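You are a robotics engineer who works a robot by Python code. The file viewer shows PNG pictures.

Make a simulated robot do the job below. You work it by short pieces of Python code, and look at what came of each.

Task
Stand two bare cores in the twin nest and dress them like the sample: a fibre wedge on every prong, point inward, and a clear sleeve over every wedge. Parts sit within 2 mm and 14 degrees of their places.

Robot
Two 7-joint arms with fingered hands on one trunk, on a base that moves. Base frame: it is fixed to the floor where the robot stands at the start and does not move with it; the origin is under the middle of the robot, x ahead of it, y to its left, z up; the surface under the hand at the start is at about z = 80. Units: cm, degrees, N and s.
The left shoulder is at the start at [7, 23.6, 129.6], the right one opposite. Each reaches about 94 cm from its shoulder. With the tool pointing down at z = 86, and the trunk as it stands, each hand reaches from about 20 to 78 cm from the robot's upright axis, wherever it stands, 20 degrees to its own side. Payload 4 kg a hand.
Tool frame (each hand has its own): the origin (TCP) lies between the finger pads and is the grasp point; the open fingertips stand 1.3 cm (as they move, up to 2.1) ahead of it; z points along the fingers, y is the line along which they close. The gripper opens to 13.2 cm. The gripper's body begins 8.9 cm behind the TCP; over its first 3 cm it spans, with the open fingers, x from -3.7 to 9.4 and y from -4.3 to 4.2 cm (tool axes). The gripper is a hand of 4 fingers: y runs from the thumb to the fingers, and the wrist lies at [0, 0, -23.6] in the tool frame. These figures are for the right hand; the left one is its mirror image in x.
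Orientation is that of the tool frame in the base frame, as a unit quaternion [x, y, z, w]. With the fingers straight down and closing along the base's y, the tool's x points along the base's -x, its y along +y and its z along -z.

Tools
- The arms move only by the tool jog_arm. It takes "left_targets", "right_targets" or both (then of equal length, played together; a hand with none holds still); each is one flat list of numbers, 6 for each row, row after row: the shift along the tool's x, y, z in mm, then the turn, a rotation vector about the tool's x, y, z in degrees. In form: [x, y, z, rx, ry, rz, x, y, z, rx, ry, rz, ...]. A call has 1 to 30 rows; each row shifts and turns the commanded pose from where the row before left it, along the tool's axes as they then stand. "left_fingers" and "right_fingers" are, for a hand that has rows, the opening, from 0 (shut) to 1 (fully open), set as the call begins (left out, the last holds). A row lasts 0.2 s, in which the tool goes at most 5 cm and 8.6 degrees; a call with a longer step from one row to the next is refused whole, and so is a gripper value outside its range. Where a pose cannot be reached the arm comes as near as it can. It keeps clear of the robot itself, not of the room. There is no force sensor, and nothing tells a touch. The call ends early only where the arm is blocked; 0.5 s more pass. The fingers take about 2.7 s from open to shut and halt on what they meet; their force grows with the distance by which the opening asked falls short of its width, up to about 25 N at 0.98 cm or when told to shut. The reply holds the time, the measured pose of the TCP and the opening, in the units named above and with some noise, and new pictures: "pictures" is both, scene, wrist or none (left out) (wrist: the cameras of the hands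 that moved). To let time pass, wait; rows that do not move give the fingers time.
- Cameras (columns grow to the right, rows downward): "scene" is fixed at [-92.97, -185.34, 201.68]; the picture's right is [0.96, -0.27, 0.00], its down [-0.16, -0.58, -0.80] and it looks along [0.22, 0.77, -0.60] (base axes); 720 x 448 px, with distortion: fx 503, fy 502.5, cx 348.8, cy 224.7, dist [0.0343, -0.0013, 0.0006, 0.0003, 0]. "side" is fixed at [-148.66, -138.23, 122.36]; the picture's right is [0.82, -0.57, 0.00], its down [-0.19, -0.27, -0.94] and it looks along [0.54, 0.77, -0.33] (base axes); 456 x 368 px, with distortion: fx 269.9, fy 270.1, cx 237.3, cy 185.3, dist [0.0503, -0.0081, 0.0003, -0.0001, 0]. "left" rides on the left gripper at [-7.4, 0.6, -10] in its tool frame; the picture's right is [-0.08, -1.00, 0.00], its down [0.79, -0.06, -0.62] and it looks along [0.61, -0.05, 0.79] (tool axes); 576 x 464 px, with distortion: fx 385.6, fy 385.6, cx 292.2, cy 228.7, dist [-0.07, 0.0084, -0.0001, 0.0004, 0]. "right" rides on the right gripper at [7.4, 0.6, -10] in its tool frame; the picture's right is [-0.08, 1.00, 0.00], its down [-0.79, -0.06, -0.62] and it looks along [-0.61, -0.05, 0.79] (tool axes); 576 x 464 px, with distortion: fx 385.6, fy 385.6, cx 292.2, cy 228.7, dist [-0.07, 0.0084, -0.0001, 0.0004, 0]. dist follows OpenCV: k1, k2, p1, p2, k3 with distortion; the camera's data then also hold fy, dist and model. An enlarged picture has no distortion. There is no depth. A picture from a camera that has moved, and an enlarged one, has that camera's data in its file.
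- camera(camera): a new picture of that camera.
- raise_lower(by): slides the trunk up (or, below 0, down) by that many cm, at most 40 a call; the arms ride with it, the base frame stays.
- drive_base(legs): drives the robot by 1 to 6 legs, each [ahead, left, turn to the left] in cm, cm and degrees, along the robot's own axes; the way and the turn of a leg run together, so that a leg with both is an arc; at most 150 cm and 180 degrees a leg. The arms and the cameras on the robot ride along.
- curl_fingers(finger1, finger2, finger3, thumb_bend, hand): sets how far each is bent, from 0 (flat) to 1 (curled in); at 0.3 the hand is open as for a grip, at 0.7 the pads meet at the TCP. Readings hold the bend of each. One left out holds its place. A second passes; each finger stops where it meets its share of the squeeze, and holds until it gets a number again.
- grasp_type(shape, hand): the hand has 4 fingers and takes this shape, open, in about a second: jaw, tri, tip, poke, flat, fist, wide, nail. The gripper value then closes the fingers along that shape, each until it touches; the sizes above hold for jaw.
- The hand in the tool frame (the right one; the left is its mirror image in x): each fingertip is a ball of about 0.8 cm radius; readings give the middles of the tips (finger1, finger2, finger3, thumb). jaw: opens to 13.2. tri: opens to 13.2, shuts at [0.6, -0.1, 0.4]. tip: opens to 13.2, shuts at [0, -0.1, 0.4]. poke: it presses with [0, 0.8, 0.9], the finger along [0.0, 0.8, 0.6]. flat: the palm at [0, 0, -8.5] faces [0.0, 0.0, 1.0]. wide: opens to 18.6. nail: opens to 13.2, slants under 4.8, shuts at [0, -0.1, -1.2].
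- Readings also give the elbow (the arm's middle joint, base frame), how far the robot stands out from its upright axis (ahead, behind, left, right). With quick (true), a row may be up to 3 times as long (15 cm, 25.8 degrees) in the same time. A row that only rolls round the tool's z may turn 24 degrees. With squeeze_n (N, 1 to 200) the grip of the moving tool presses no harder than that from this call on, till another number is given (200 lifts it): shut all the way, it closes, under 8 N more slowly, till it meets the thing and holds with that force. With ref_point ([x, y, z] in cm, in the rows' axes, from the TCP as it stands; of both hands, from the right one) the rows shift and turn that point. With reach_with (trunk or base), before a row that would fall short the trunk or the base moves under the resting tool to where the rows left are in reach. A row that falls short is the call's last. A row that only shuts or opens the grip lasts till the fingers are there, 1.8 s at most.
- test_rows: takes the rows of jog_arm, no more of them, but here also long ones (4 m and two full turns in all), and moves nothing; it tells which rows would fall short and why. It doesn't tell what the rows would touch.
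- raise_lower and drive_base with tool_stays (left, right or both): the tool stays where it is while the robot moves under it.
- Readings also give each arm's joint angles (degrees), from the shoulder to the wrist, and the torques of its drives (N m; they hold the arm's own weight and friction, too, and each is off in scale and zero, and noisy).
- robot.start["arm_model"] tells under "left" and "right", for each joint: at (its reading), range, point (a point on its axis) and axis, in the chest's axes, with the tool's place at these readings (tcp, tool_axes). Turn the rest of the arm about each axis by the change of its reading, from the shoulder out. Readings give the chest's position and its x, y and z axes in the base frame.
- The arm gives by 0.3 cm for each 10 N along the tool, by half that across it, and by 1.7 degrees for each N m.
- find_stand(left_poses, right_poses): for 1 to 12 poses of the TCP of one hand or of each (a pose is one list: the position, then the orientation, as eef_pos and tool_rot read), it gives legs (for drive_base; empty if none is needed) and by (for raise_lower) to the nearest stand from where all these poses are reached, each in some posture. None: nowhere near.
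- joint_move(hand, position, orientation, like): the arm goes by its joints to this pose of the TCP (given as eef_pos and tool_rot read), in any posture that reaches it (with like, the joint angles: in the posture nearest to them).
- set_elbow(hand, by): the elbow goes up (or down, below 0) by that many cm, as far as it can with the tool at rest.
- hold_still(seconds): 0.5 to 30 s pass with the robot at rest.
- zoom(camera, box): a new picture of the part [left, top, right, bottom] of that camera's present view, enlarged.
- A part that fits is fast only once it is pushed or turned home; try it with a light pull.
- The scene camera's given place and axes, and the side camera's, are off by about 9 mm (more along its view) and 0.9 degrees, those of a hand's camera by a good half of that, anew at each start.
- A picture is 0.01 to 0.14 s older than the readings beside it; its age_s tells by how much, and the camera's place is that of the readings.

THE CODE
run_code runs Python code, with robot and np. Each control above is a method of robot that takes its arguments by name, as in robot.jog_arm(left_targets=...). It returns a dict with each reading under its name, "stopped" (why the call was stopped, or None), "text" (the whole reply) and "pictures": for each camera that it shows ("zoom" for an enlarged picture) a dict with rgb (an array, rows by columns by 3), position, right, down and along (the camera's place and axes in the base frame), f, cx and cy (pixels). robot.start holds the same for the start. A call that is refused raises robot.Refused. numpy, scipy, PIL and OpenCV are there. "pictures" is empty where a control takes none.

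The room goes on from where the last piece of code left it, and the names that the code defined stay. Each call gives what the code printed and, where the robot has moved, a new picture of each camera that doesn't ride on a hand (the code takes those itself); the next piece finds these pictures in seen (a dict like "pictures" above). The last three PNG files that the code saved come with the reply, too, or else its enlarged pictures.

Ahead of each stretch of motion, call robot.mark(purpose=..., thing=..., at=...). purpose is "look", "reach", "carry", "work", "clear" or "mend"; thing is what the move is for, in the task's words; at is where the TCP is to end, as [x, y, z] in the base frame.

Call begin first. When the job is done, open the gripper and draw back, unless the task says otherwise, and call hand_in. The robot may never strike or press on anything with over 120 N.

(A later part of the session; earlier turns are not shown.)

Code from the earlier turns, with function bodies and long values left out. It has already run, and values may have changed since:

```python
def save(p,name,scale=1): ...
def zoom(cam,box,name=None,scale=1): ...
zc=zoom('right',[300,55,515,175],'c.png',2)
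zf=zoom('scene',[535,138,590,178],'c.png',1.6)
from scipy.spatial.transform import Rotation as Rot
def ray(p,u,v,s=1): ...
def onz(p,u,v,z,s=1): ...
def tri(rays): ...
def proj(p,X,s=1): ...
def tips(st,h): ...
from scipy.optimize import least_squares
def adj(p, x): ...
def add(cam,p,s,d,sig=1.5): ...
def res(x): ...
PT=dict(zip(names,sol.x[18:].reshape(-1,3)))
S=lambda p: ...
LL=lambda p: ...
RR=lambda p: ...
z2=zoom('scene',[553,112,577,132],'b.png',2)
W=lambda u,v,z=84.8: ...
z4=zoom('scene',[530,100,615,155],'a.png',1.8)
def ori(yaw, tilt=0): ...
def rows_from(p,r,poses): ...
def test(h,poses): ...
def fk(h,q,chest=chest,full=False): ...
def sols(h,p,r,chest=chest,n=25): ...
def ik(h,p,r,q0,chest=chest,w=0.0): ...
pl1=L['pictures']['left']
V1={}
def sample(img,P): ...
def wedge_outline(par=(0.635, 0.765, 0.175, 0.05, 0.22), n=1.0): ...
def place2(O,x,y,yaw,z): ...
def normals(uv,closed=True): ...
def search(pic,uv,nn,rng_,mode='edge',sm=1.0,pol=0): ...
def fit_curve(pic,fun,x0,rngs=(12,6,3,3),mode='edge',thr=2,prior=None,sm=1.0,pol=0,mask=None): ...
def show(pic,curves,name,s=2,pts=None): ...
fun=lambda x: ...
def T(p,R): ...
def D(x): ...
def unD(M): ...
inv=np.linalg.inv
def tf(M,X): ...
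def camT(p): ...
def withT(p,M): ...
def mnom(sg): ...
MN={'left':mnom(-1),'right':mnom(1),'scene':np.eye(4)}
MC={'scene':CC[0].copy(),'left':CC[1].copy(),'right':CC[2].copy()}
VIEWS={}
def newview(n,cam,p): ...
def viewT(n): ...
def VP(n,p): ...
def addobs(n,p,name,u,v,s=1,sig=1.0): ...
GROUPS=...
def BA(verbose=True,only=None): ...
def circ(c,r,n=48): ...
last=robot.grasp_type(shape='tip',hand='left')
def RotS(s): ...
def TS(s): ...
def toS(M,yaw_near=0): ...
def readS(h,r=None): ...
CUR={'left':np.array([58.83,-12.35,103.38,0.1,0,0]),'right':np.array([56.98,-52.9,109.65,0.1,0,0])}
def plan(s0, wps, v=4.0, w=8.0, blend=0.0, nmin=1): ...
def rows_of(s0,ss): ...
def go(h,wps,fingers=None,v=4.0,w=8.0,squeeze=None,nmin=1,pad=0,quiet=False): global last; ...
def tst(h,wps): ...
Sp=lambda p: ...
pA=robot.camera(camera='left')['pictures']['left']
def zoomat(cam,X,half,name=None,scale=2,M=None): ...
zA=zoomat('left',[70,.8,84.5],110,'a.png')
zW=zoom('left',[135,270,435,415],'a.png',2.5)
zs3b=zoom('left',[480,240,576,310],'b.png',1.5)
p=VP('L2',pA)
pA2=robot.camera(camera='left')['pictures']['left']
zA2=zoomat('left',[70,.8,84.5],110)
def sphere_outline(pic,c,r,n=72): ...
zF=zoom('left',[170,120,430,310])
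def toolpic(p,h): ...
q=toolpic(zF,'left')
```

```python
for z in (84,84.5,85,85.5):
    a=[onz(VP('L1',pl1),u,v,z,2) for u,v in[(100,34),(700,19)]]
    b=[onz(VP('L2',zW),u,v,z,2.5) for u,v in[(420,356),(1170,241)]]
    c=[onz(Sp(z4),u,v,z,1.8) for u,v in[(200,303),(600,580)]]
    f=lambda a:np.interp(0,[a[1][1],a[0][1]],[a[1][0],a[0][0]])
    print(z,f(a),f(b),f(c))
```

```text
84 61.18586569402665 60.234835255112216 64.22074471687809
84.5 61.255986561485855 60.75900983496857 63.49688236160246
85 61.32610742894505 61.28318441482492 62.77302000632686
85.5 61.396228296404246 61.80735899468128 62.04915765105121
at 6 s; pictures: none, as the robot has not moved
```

```python
def viewS(n): v=VIEWS[n];return toS(v['Tr']@D(v['d']),CUR[v['cam']][3])
def grip(h,f,sq=None):
    global last
    kw={h+'_targets':[0.]*6,h+'_fingers':float(f)}
    if sq: kw['squeeze_n']=sq
    last=robot.jog_arm(**kw)
    print(h,'width',last[h+'_grip_width'],'tips',last[h+'_fingertips'][1],last[h+'_fingertips'][3],last['stopped'],'t',last['clock'])
off=viewS('L2')-CUR['left'];print('actual-cmd',off)
cc=np.mean([PT['a%d'%i] for i in range(5)],0)
tgt=np.array([0,0,0,-12.6,0,0.]);tgt[:3]=cc-RotS(tgt).apply([.49,-.3,0]);tgt[2]=86.25
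print(tgt)
tgt[:3]-=off[:3]
robot.mark(purpose='reach',thing='bare core',at=[float(x) for x in tgt[:3]])
go('left',[tgt],v=1.5)
grip('left',0,4)
zG=zoom('left',[170,60,430,290],'a.png',2)
zoomat('scene',[70,.8,85],25,'b.png',1.3);
```

```text
actual-cmd [-0.12   0.033  0.058  0.05   0.072  0.419]
[ 70.457   0.92   86.25  -12.6     0.      0.   ]
left cmd [ 70.58   0.89  86.19 -12.6    0.     0.  ] read-cmd [ 0.08  0.05 -0.04  0.31  0.15  0.33] w 3.42 j [97.0, 24.6, -126.8, 79.3, -57.5, 12.3, -136.3] t 7.5
left width 1.22 tips [-0.03, 1.16, 0.43] [-0.02, -1.69, 0.37] None t 9.0
at 9 s; pictures: scene, side, a.png, b.png
```

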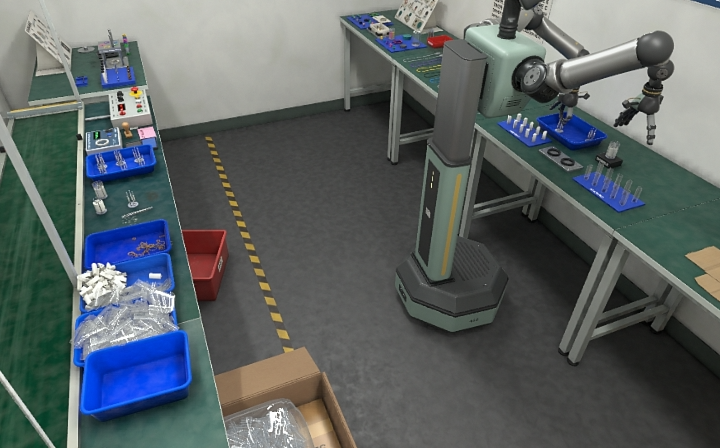

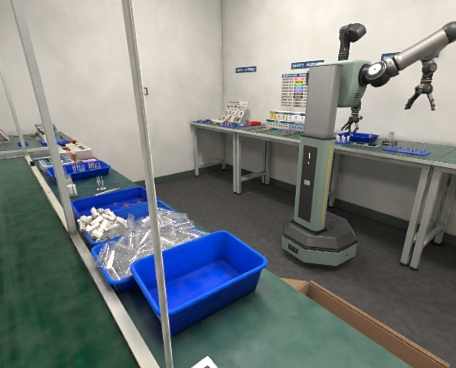

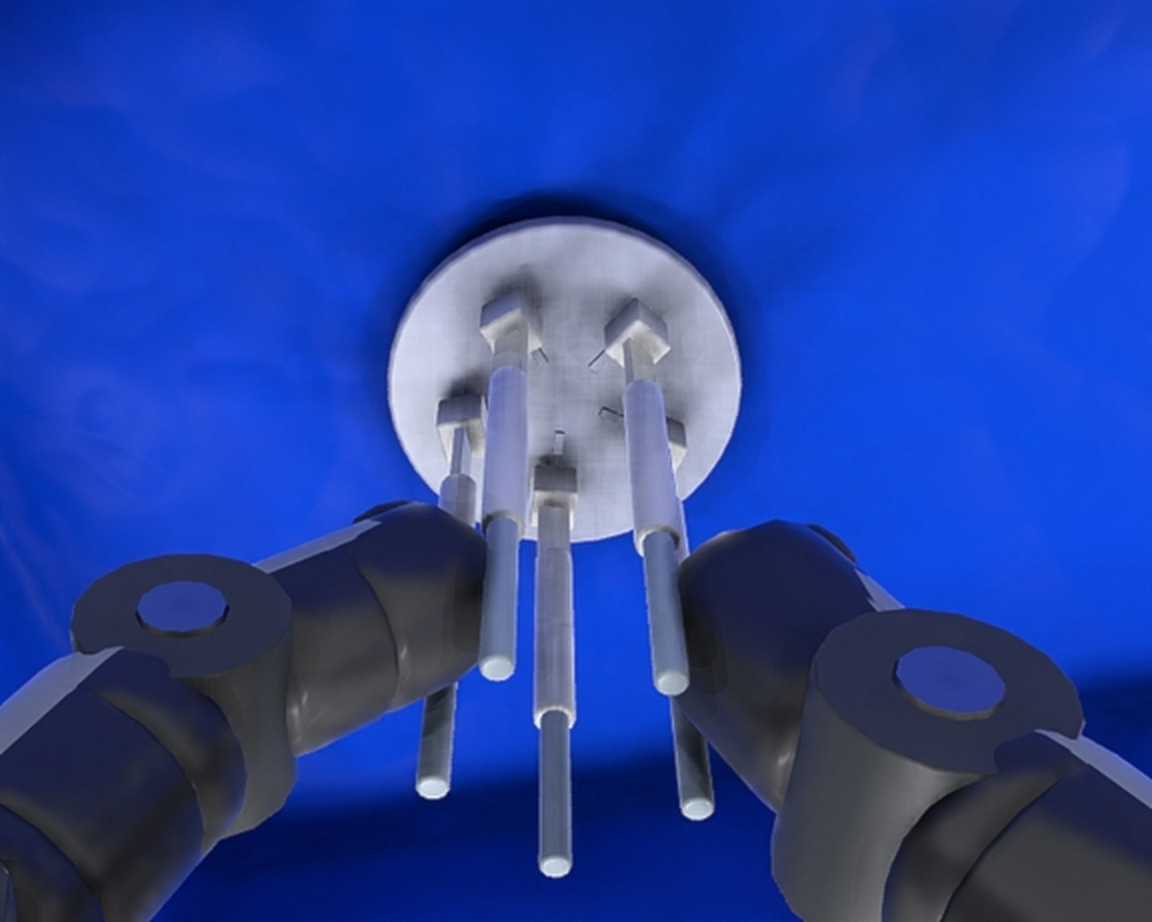

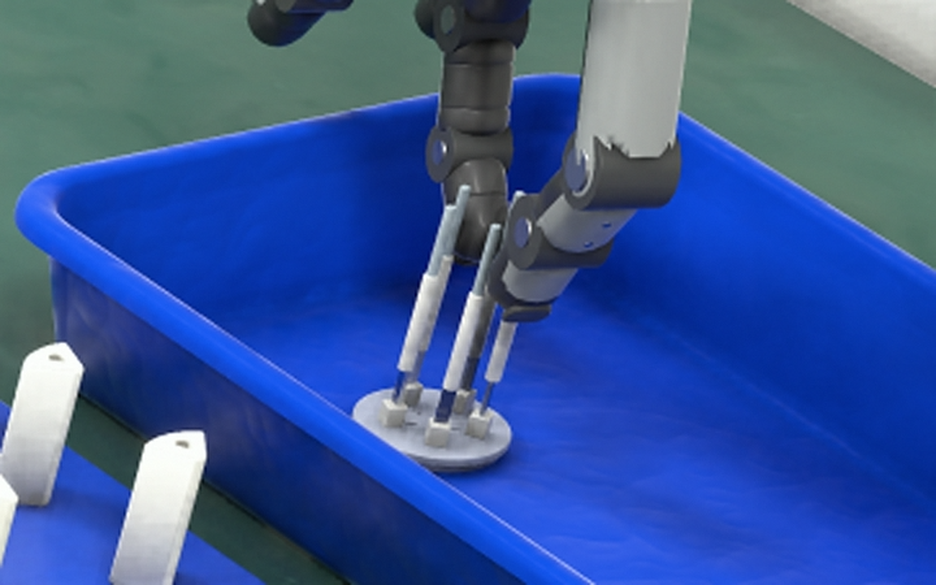

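```python
p=VP('L2',zA)
A=np.array([PT['a%d'%i] for i in range(5)]);cc=A.mean(0);print('R',np.linalg.norm(A-cc,axis=1))
fun=lambda x:circ([cc[0],cc[1],x[0]],x[1],96)
x,e,fr=fit_curve(p,fun,[80.8,2.03],rngs=(8,4,2));print(x,e,fr)
show(p,[fun(x)]+[circ(a,.125,16) for a in A]+[circ([a[0],a[1],85.35],.18,16) for a in A],'a.png')
# in hand
q=toolpic(zG,'left')
tipsG=np.array([(432,787),(497,667),(672,683),(697,808),(555,866)])
loc=A-[cc[0],cc[1],x[0]]
M0=inv(TS(CUR['left']+off))@T([cc[0],cc[1],x[0]],np.eye(3))
so=least_squares(lambda d:(proj(q,tf(M0@D(d),loc),2)-tipsG).ravel(),np.zeros(6));print(so.x,so.fun)
fun2=lambda d:tf(M0@D(d),circ([0,0,0],x[1],96))
d,e,fr=fit_curve(q,fun2,np.zeros(6),rngs=(10,5,2),prior=lambda d:np.r_[(proj(q,tf(M0@D(d),loc),2)-tipsG).ravel()*.5,d[2]*30]);print(d,e,fr,(proj(q,tf(M0@D(d),loc),2)-tipsG).round(1))
show(q,[fun2(d)]+[tf(M0@D(d),circ(a,.125,16)) for a in loc],'b.png');
```

```text
R [1.143 1.151 1.146 1.149 1.154]
[80.932  2.015] 0.32609127373970603 0.5520833333333334
[-0.008 -0.007 -0.035  0.184 -0.366 -1.757] [ 0.17  -0.323  0.075  0.566 -0.209 -0.538  0.408  0.289 -0.451  0.003]
[-0.213 -0.008 -0.194 -0.018  0.192 -1.408] 0.08936229515823427 0.6979166666666666 [[ 2.4 -0.2]
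 [ 0.3  1.9]
 [-3.1  0.3]
 [-1.6 -0.1]
 [ 0.3 -0.6]]
at 9 s; pictures: a.png, b.png
```

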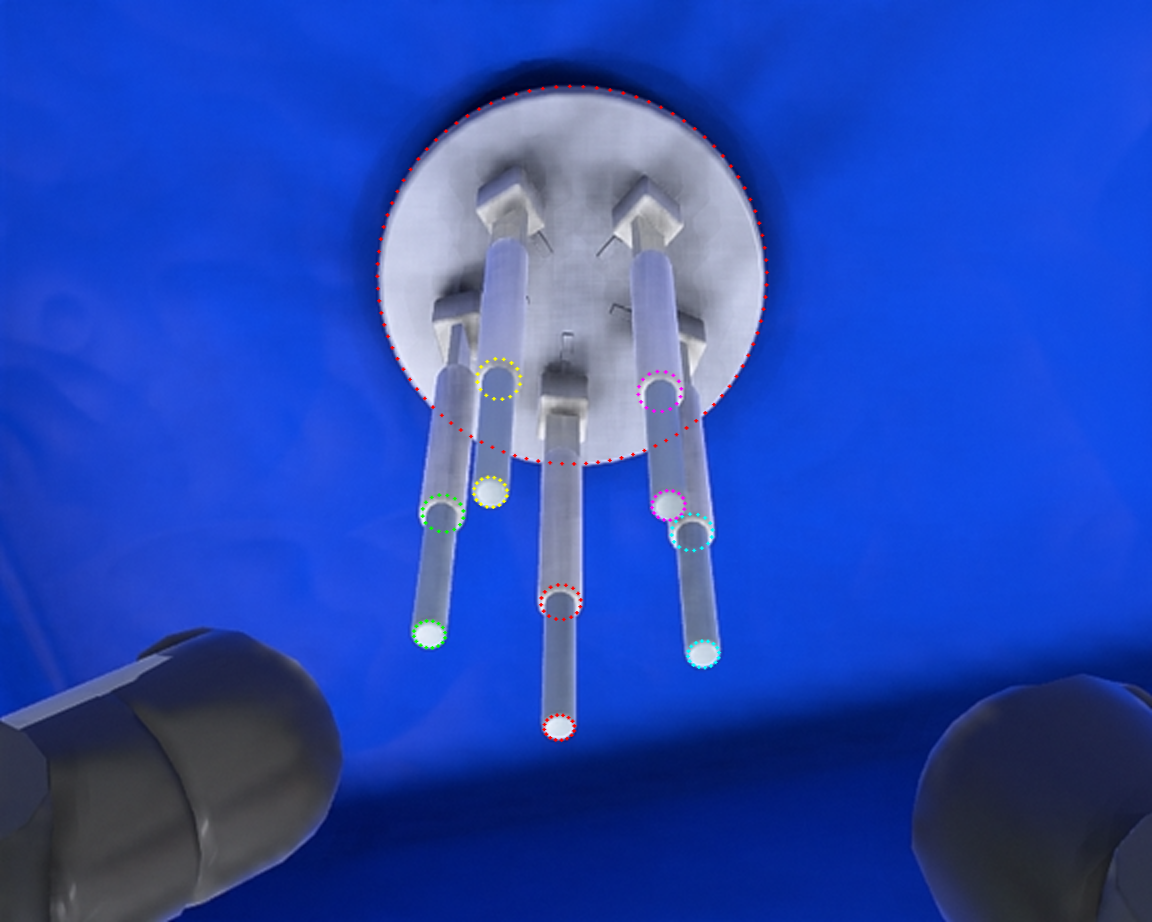

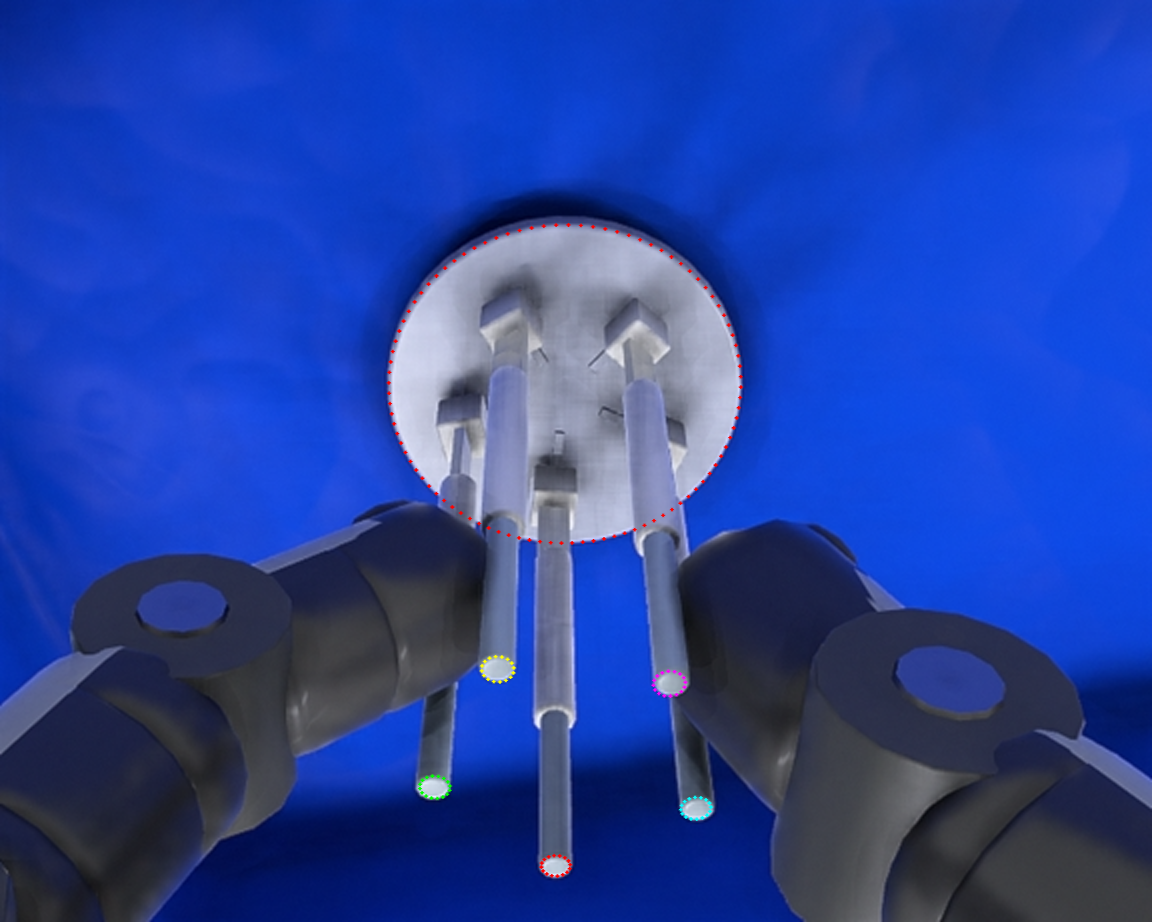

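```python
def ringfit(n,pic,k,z=82.2,show_=None,c0=None):
    p=VP(n,pic);c=PT.get(k,c0)
    fun=lambda x:np.vstack([circ([x[0],x[1],z],x[2],96),circ([x[0],x[1],z],x[3],96)])
    x,e,fr=fit_curve(p,fun,[c[0],c[1],2.88,2.17],rngs=(6,3,2,1.5),thr=1)
    uv=proj(p,[x[0],x[1],z])[0];addobs(n,pic,k,*uv,1,.5);print(n,k,x,e,fr)
    PT.setdefault(k,np.array([x[0],x[1],z]))
    if show_: show(p,[fun(x)],show_)
p=VP('L1',V1['ringL'])
print(onz(p,671,503,82.2,2),[np.linalg.norm(onz(p,*a,82.2,2)-onz(p,*b,82.2,2))/2 for a,b in[((373,520),(969,470)),((450,520),(893,480))]])
cL=onz(p,671,500,82.2,2);cR=cL+[0.89,-9.0,0]
ringfit('L1',V1['ringL'],'rL',c0=cL,show_='a.png');ringfit('L1',V1['ringR'],'rR',c0=cR,show_='b.png')
ringfit('R0',zc,'rL');ringfit('R0',zc,'rR',show_='c.png');ringfit('S',zf,'rL');ringfit('S',zf,'rR')
BA();print(PT['rL'],PT['rR'],PT['s1'],PT['nc1'],PT['a0'],PT['w1'],PT['wb1'])
```

```text
[ 54.225 -18.043  82.2  ] [np.float64(2.9095449551427377), np.float64(2.1645805209355355)]
L1 rL [ 54.134 -18.053   2.907   2.174] 0.07913317079018073 0.890625
L1 rR [ 54.993 -27.065   2.911   2.177] 0.0846313849395686 0.7708333333333334
R0 rL [ 54.304 -17.977   2.952   2.039] 0.1031951530312209 0.5625
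R0 rR [ 54.955 -27.018   2.929   1.93 ] 0.28268687401664777 0.2916666666666667
S rL [ 54.371 -17.883   2.908   2.011] 0.12415686274148013 0.453125
S rR [ 54.997 -27.085   2.895   2.359] 0.18091130842440367 0.16666666666666666
scene [ 0.453 -0.125  0.127 -1.708  0.312  0.427]
left [ 0.092  0.06  -0.19   0.075 -0.157  0.076]
right [-0.277  0.213 -0.981  0.256 -0.017 -0.405]
S [0. 0. 0. 0. 0. 0.] rms 0.61 ['rR']
L0 [-0.004  0.027 -0.019  0.002 -0.001 -0.043] rms 0.48 []
R0 [ 0.017 -0.015 -0.015  0.001  0.041 -0.008] rms 0.76 ['rL', 'rR']
L1 [-0.032 -0.08   0.022  0.072 -0.077  0.031] rms 0.56 []
R1 [-0.011  0.01   0.001  0.014 -0.014 -0.02 ] rms 0.55 []
L2 [ 0.035  0.04  -0.007 -0.085  0.07   0.026] rms 0.25 []
[ 54.224 -18.041  82.267] [ 55.027 -27.053  82.259] [ 52.484 -31.626  81.609] [ 51.56  -32.772  81.363] [69.853  1.89  87.294] [49.959 14.664 85.014] [47.677 -8.589 80.874]
at 9 s; pictures: a.png, b.png, c.png
```

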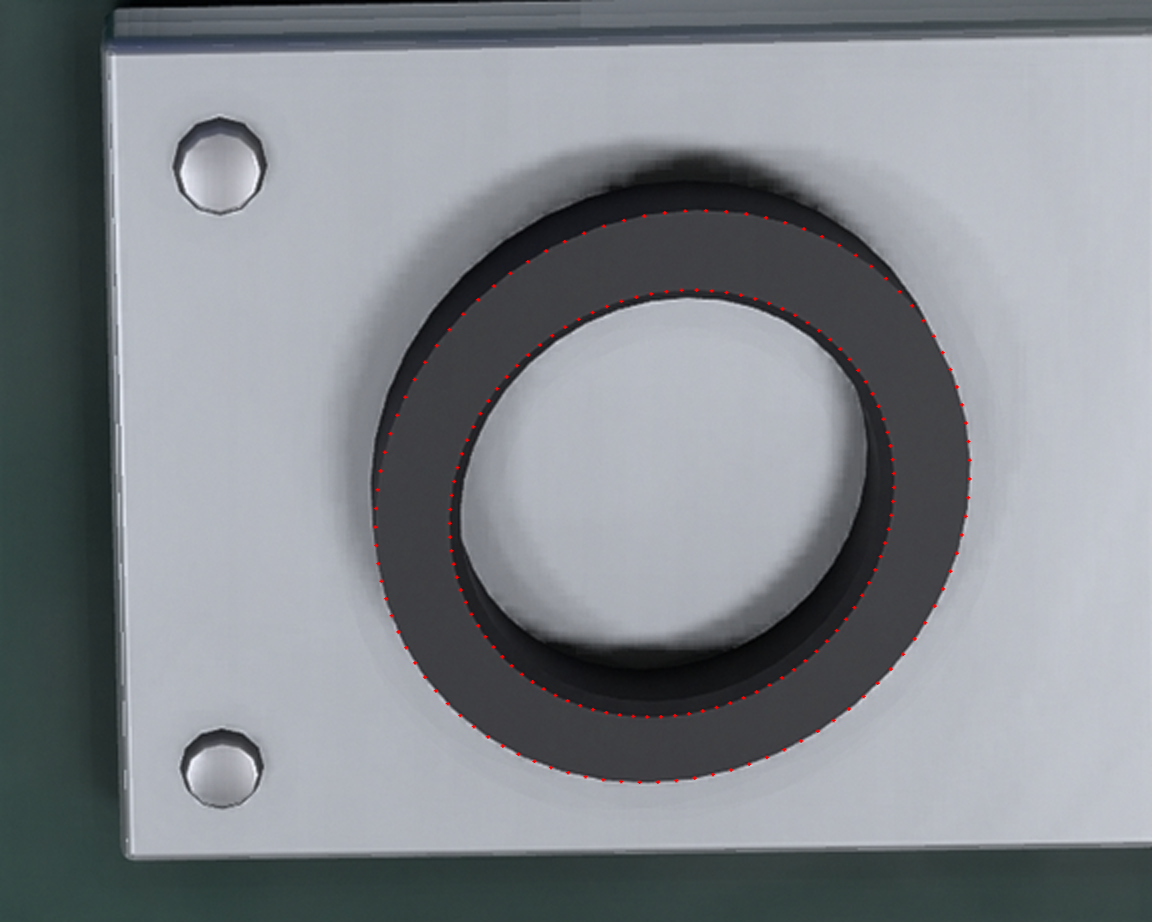

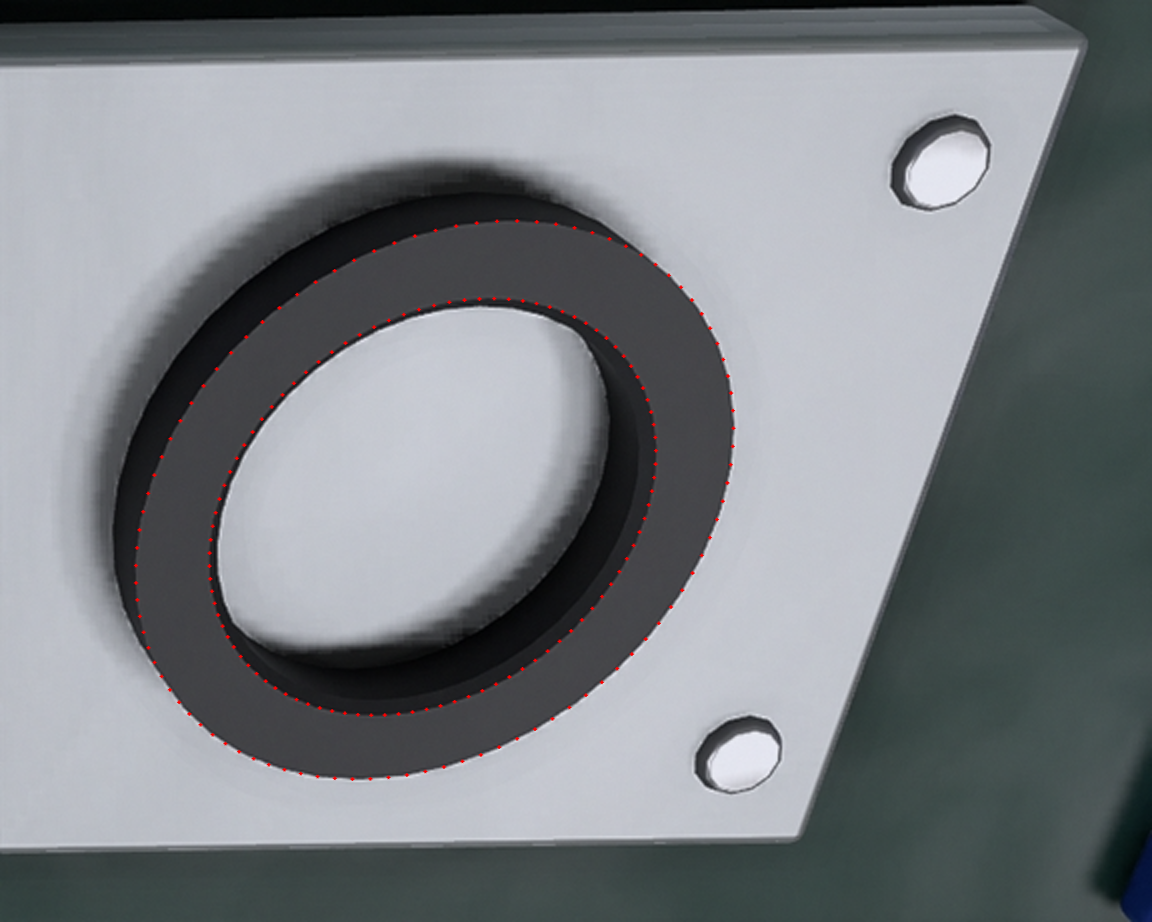

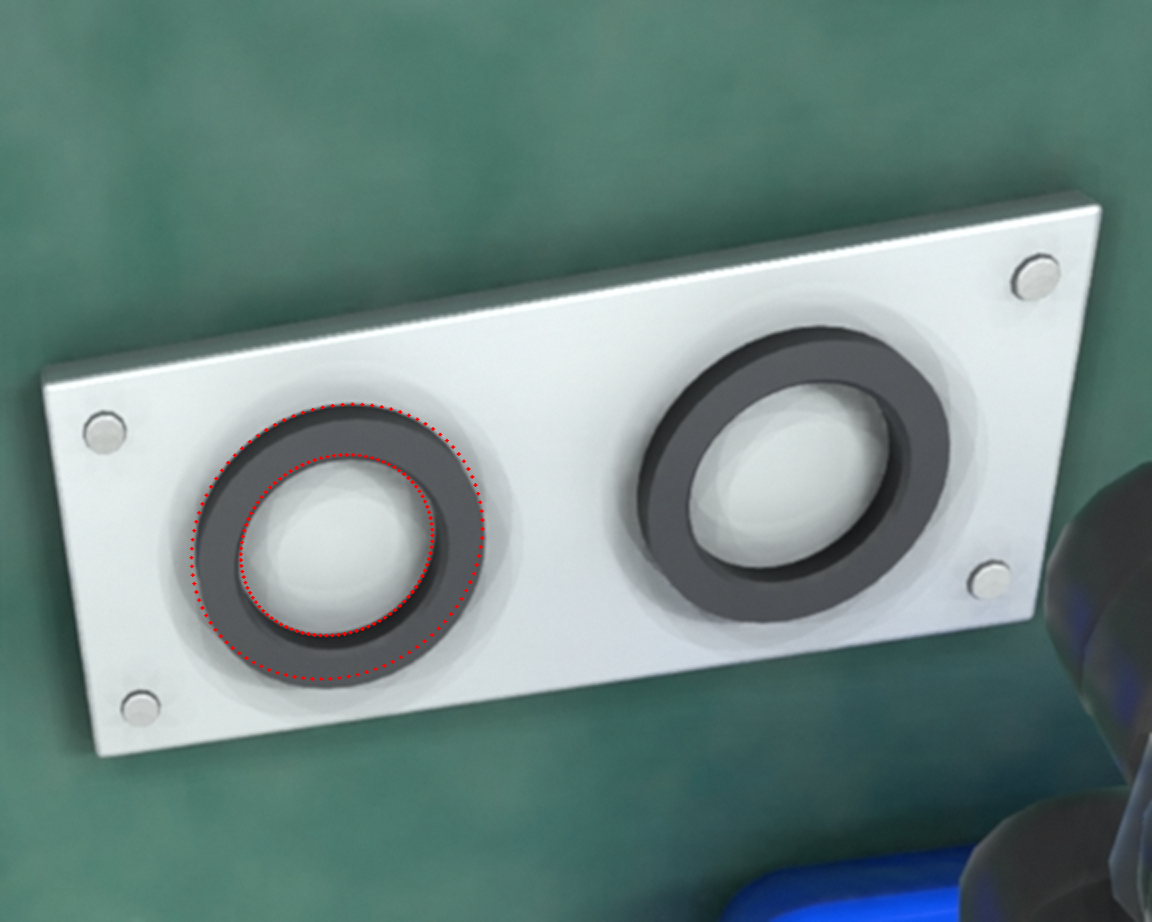

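```python
addobs('L1',V1['ringR'],'s4',947,165,2,1.5);addobs('L1',V1['ringR'],'s1',742,757,2,1.5)
for n in('R0','S'):
    for k in('rL','rR'): VIEWS[n]['obs'].pop(k)
def ringfit(n,pic,k,uv0=None,s=2,rngs=(3,2,1.5)):
    p=VP(n,pic);c=PT[k] if uv0 is None else onz(p,*uv0,PT[k][2],s);z=c[2]
    fun=lambda x:np.vstack([circ([x[0],x[1],z],2.90*x[2],96),circ([x[0],x[1],z],2.17*x[2],96)])
    x,e,fr=fit_curve(p,fun,[c[0],c[1],1],rngs=rngs,thr=1,prior=lambda x:[(x[2]-1)*200])
    uv=proj(p,[x[0],x[1],z])[0];addobs(n,pic,k,*uv,1,.5);print(n,k,x,round(e,2),round(fr,2))
    return fun(x)
ringfit('R0',zc,'rR',(341,553));ringfit('R0',zc,'rL',(801,481));ringfit('S',zf,'rR',(668,413),1.6);ringfit('S',zf,'rL',(428,243),1.6)
BA();print(PT['rL'],PT['rR'],np.mean([PT['s%d'%i] for i in(1,2,3,4)],0),PT['nc1'],PT['a0'],PT['w1'],PT['wb1'])
Mcore=M0@D(so.x)   # core (disc top) in tool frame
print(Mcore[:3,3])
tgt=np.array([0,0,0,-12.6,0,0.]);tgt[:3]=PT['rR']+[0,0,1.3]-RotS(tgt).apply(Mcore[:3,3]);print(tgt)
robot.mark(purpose='carry',thing='bare core',at=[float(tgt[0]),float(tgt[1]),87.2])
a=CUR['left'].copy();a[2]=91.8;b=a.copy();b[:3]=[68.5,-3,93];c=tgt.copy();c[:3]+=[1,2,3.5]
go('left',[a,b,c,tgt],v=[2,3,3.5,1.5],pad=1)
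pB=robot.camera(camera='left')['pictures']['left'];save(pB,'l.png',1.5)
zB=zoomat('left',PT['rR']+[0,0,2.5],130,'a.png')
zoomat('scene',PT['rR']+[0,0,3],22,'b.png',1.3);
```

```text
R0 rR [ 55.221 -26.94    0.998] 0.07 0.62
R0 rL [ 54.219 -17.924   0.987] 0.33 0.18
S rR [ 55.318 -26.766   0.994] 0.05 0.78
S rL [ 54.412 -17.862   0.994] 0.05 0.84
scene [ 0.383  0.198  0.126 -1.628  0.322  0.427]
left [ 0.172  0.093 -0.173  0.003 -0.187 -0.048]
right [-0.304  0.204 -1.022  0.295 -0.07  -0.313]
S [0. 0. 0. 0. 0. 0.] rms 0.46 []
L0 [-0.004  0.013 -0.032  0.024 -0.005 -0.042] rms 0.48 []
R0 [ 0.009 -0.008 -0.017 -0.012  0.028 -0.004] rms 0.72 ['rL']
L1 [-0.047 -0.074  0.045  0.023 -0.067 -0.017] rms 0.36 []
R1 [-0.003  0.002  0.002  0.027  0.002 -0.016] rms 0.54 []
L2 [ 0.051  0.051 -0.016 -0.068  0.071  0.07 ] rms 0.24 []
[ 54.213 -18.035  82.419] [ 55.092 -26.982  82.421] [ 54.651 -22.525  81.649] [ 51.522 -32.796  81.369] [69.802  1.837 87.364] [49.887 14.603 85.081] [47.638 -8.63  80.929]
[ 0.458 -0.301  5.358]
[ 55.605 -26.788  89.078 -12.6     0.      0.   ]
left cmd [ 55.6  -26.79  89.08 -12.6    0.     0.  ] read-cmd [-0.02  0.15 -0.03  0.31  0.15  0.33] w 1.17 j [95.4, -3.1, -113.5, 91.2, -66.0, 5.0, -98.3] t 12.8
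at 13 s; pictures: scene, side, l.png, a.png, b.png
```

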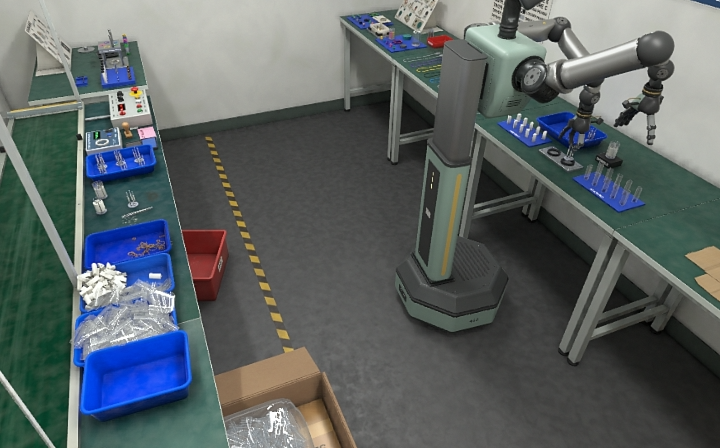

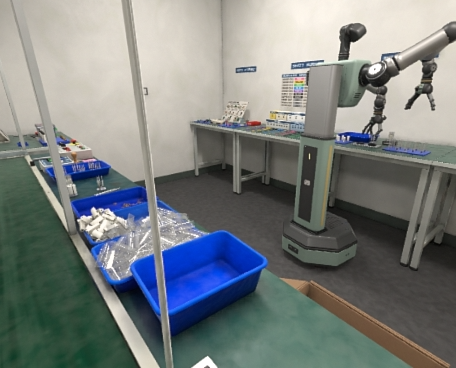

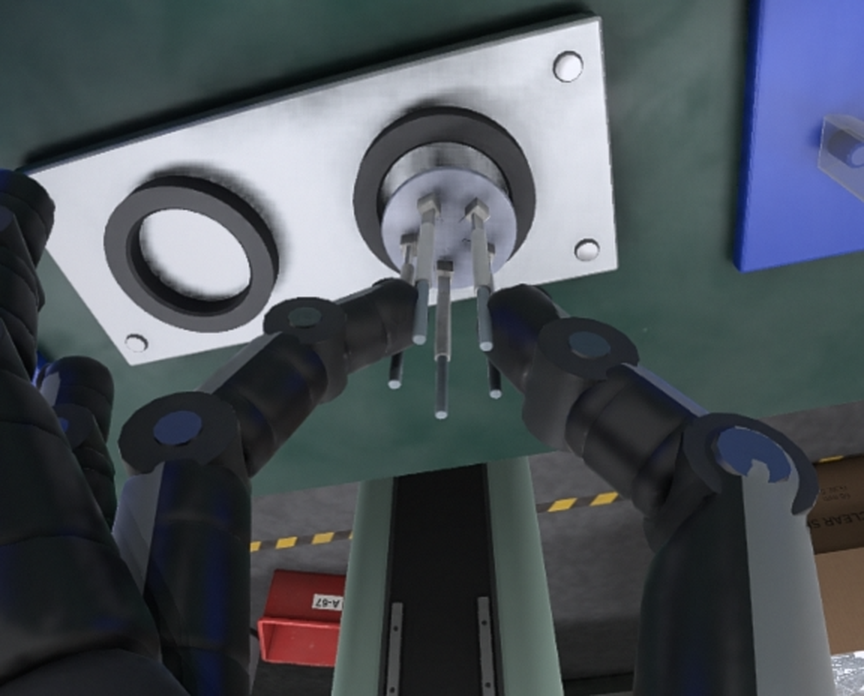

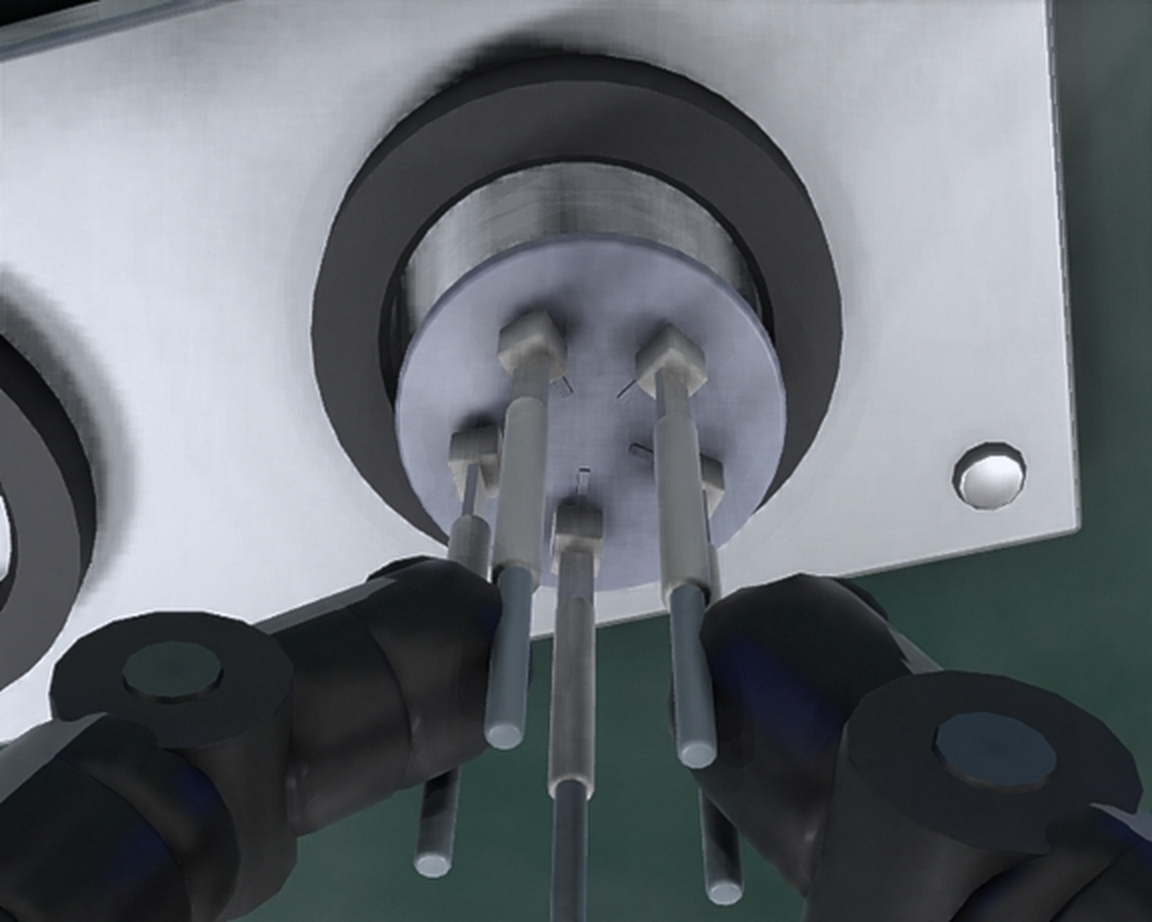

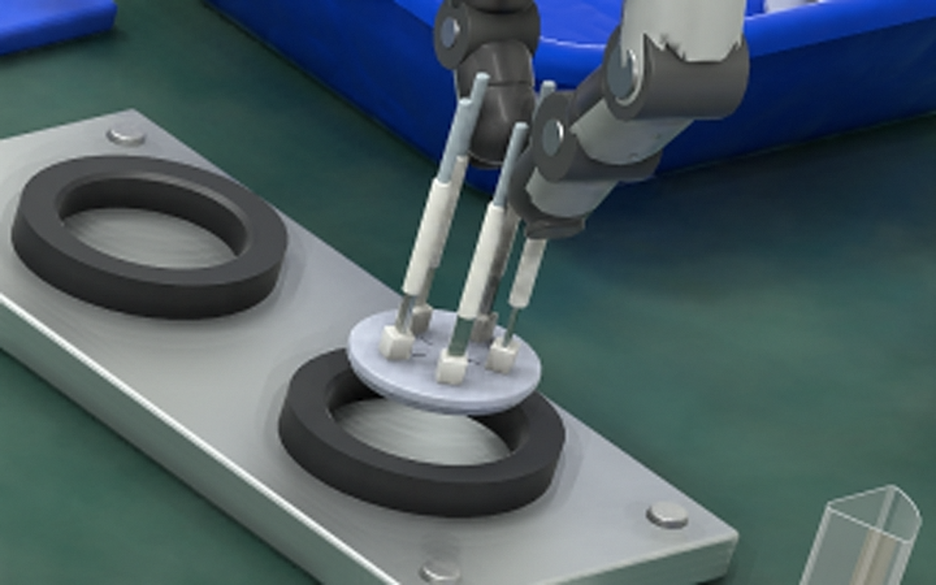

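```python
def seg_dist(P,C,a,b):
    # min distance between segments P->C (many) and a->b
    d1=C-P;d2=b-a;r=P-a;A=(d1*d1).sum(1);e=d2@d2+1e-12;f=r@d2;c=(d1*r).sum(1);bb=d1@d2
    s=np.clip((bb*f-c*e)/(A*e-bb*bb+1e-12),0,1);t=np.clip((bb*s+f)/e,0,1);s=np.clip((bb*t-c)/A,0,1)
    return np.linalg.norm(P+d1*s[:,None]-(a+np.outer(t,d2)),axis=1)
def prism(O,z0,z1,M,grow=0.0):
    n=normals(O);n*=np.sign((n*(O-O.mean(0))).sum(1))[:,None]
    A=np.vstack([np.c_[n,np.zeros(len(n))],[0,0,1],[0,0,-1]]);b=np.r_[(n*O).sum(1),z1,-z0]+grow
    Aw=A@M[:3,:3].T;return ('poly',Aw,b+Aw@M[:3,3])
def hidden(P,C,occ):
    h=np.zeros(len(P),bool)
    for o in occ:
        if o[0]=='cap': h|=seg_dist(P,C,o[1],o[2])<o[3]
        else:
            num=o[2][None]-P@o[1].T;den=(C-P)@o[1].T
            with np.errstate(divide='ignore',invalid='ignore'): t=num/den
            lo=np.maximum(np.where(den<0,t,-9).max(1),0);hi=np.minimum(np.where(den>0,t,9).min(1),1)
            h|=lo<hi
    return h
def ring_e(c,r,n):
    P=circ(c,r,n);d=P-c;return P,np.c_[-d[:,1],d[:,0],np.zeros(n)]
def cyl_sil(c,r,z0,z1,cam,n):
    d=cam[:2]-c[:2];Ld=np.linalg.norm(d);a=np.arctan2(d[1],d[0]);b=np.arccos(min(r/Ld,1));out=[]
    for s in(1,-1): out.append(np.c_[np.full(n,c[0]+r*np.cos(a+s*b)),np.full(n,c[1]+r*np.sin(a+s*b)),np.linspace(z0,z1,n)])
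    P=np.vstack(out);return P,np.tile([0,0,1.],(len(P),1))
RP=1.15
PR=np.array([[RP*np.cos(np.radians(72*i)),RP*np.sin(np.radians(72*i)),0] for i in range(5)])
CP=dict(rt=.125,rw=.18,zw=-2.0,zb=-4.7,zd=-6.55,rd=2.0,td=.3)
def core_edges(cam,disc=True):
    # frame: origin in the middle of the five tips, z up
    E=[]
    for c in PR:
        P,t=ring_e(c+[0,0,-.015],CP['rt']-.005,20);k=((P-c)[:,:2]@(cam-c)[:2])<0;E.append((P[k],t[k]))
        E.append(cyl_sil(c,CP['rt'],-1.7,-.15,cam,9));E.append(cyl_sil(c,CP['rw'],CP['zb']+.2,CP['zw']-.15,cam,10))
    if disc:
        c=np.array([0,0,CP['zd']-.03]);P,t=ring_e(c,CP['rd']-.01,72);k=((P-c)[:,:2]@(cam-c)[:2])<-.4*CP['rd']*np.linalg.norm(cam[:2]);E.append((P[k],t[k]))
    P=np.vstack([e[0] for e in E]);t=np.vstack([e[1] for e in E])
    occ=[('cap',c+[0,0,-.1],c+[0,0,-2],CP['rt']-.015) for c in PR]+[('cap',c+[0,0,CP['zw']-.16],c+[0,0,-6.2],CP['rw']-.015) for c in PR]
    k=~hidden(P,cam,occ);return P[k],t[k]
def finger_occ(h,Mtool,r=None):
    r=r or last;F=np.array(r[h+'_fingertips']);o=[]
    for i,s in((1,1),(3,-1)):
        a=F[i];b=a+[0,s*1.5,-1.4];c=b+[0,s*1.6,-2.2]
        o+=[('cap',tf(Mtool,a),tf(Mtool,b),.9),('cap',tf(Mtool,b),tf(Mtool,c),1.15)]
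    return o
def fit_model(pics,edges,M,sig=None,occ=(),rngs=(10,5,2.5,2),mode='edge',thr=1.5,Mp=None,sm=1.0,wts=None,extra=None):
    Mp=M.copy() if Mp is None else Mp;sig=np.array([1,1,1,10,10,10.] if sig is None else sig,float);x=unD(inv(Mp)@M)
    for rg in rngs:
        Mc=Mp@D(x);ms=[]
        for j,p in enumerate(pics):
            C=np.array(p['position']);P,t=edges(tf(inv(Mc),C));Pw=tf(Mc,P);k=~hidden(Pw,C,occ)
            uv=proj(p,Pw);H,W_=p['rgb'].shape[:2];k&=(uv[:,0]>4)&(uv[:,0]<W_-5)&(uv[:,1]>4)&(uv[:,1]<H-5)
            if k.sum()<3: continue
            P,t,uv=P[k],t[k],uv[k];tt=proj(p,tf(Mc,P+t*1e-3))-uv;tt/=np.linalg.norm(tt,axis=1)[:,None]+1e-12;nn=np.c_[tt[:,1],-tt[:,0]]
            m,s=search(p,uv,nn,max(rg*p.get('rs',1),1.5),mode,sm);ok=s>thr
            ms.append((p,P[ok],m[ok],nn[ok],len(P),1 if wts is None else wts[j]))
        def f(x,pri=True):
            Mx=Mp@D(x);r=[((proj(p,tf(Mx,P))-m)*nn).sum(1)*w for p,P,m,nn,_,w in ms if len(P)]
            return np.concatenate(r+([x/sig*.5] if pri else [])+([extra(Mx)] if extra and pri else []))
        nd=len(f(x,False));c=max(rg/5,.4)
        w=np.ones(nd)
        for it in range(4):
            r=f(x,False);w=1/np.sqrt(1+(r/c)**2)
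            x=least_squares(lambda x:(lambda r:np.r_[r[:nd]*w,r[nd:]])(f(x)),x,method='lm',max_nfev=40).x
    r=f(x,False)
    return Mp@D(x),dict(med=round(float(np.median(np.abs(r))),2),inl=round(float((np.abs(r)<.8).sum()/sum(m[4] for m in ms)),2),n=nd)
def edgepts(p,edges,M,occ=()):
    C=np.array(p['position']);P=tf(M,edges(tf(inv(M),C))[0]);return P[~hidden(P,C,occ)]
def yawT(p,yaw): return T(p,Rot.from_euler('z',yaw,degrees=True))
def desc(M): # position, yaw, lean of the z axis towards x and y in degrees
    return np.r_[M[:3,3],np.degrees(np.arctan2(M[1,0],M[0,0])),np.degrees(M[:2,2])].round(3)
A=np.array([PT['a%d'%i] for i in range(5)]);Ma=yawT(A.mean(0),23.5)
p=VP('L2',zA);M_,info=fit_model([p],core_edges,Ma,rngs=(4,2,2));print(desc(Ma),desc(M_),info)
show(p,[edgepts(p,core_edges,M_)],'a.png')
newview('L3','left',zB)
zB2=zoom('left',[55,100,215,250],'b.png',1.5);zB3=zoom('left',[340,5,430,85],'c.png',1)
addobs('L3',zB,'s1',991,481,2,1.5);addobs('L3',pB,'s4',568,68,1.5,1.5);addobs('L3',pB,'s2',136,344,1.5,1.5)
ringfit('L3',zB2,'rL',rngs=(8,4,2,1.5));ringfit('L3',zB,'rR',rngs=(8,4,2,1.5));
```

```text
[69.906  0.7   87.364 23.5    0.     0.   ] [69.973  0.689 87.494 23.494 -0.671  0.09 ] {'med': 0.39, 'inl': 0.49, 'n': 145}
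L3 rL [ 54.252 -18.158   0.988] 0.13 0.71
L3 rR [ 55.094 -27.023   0.988] 0.1 0.56
at 13 s; pictures: a.png, b.png, c.png
```

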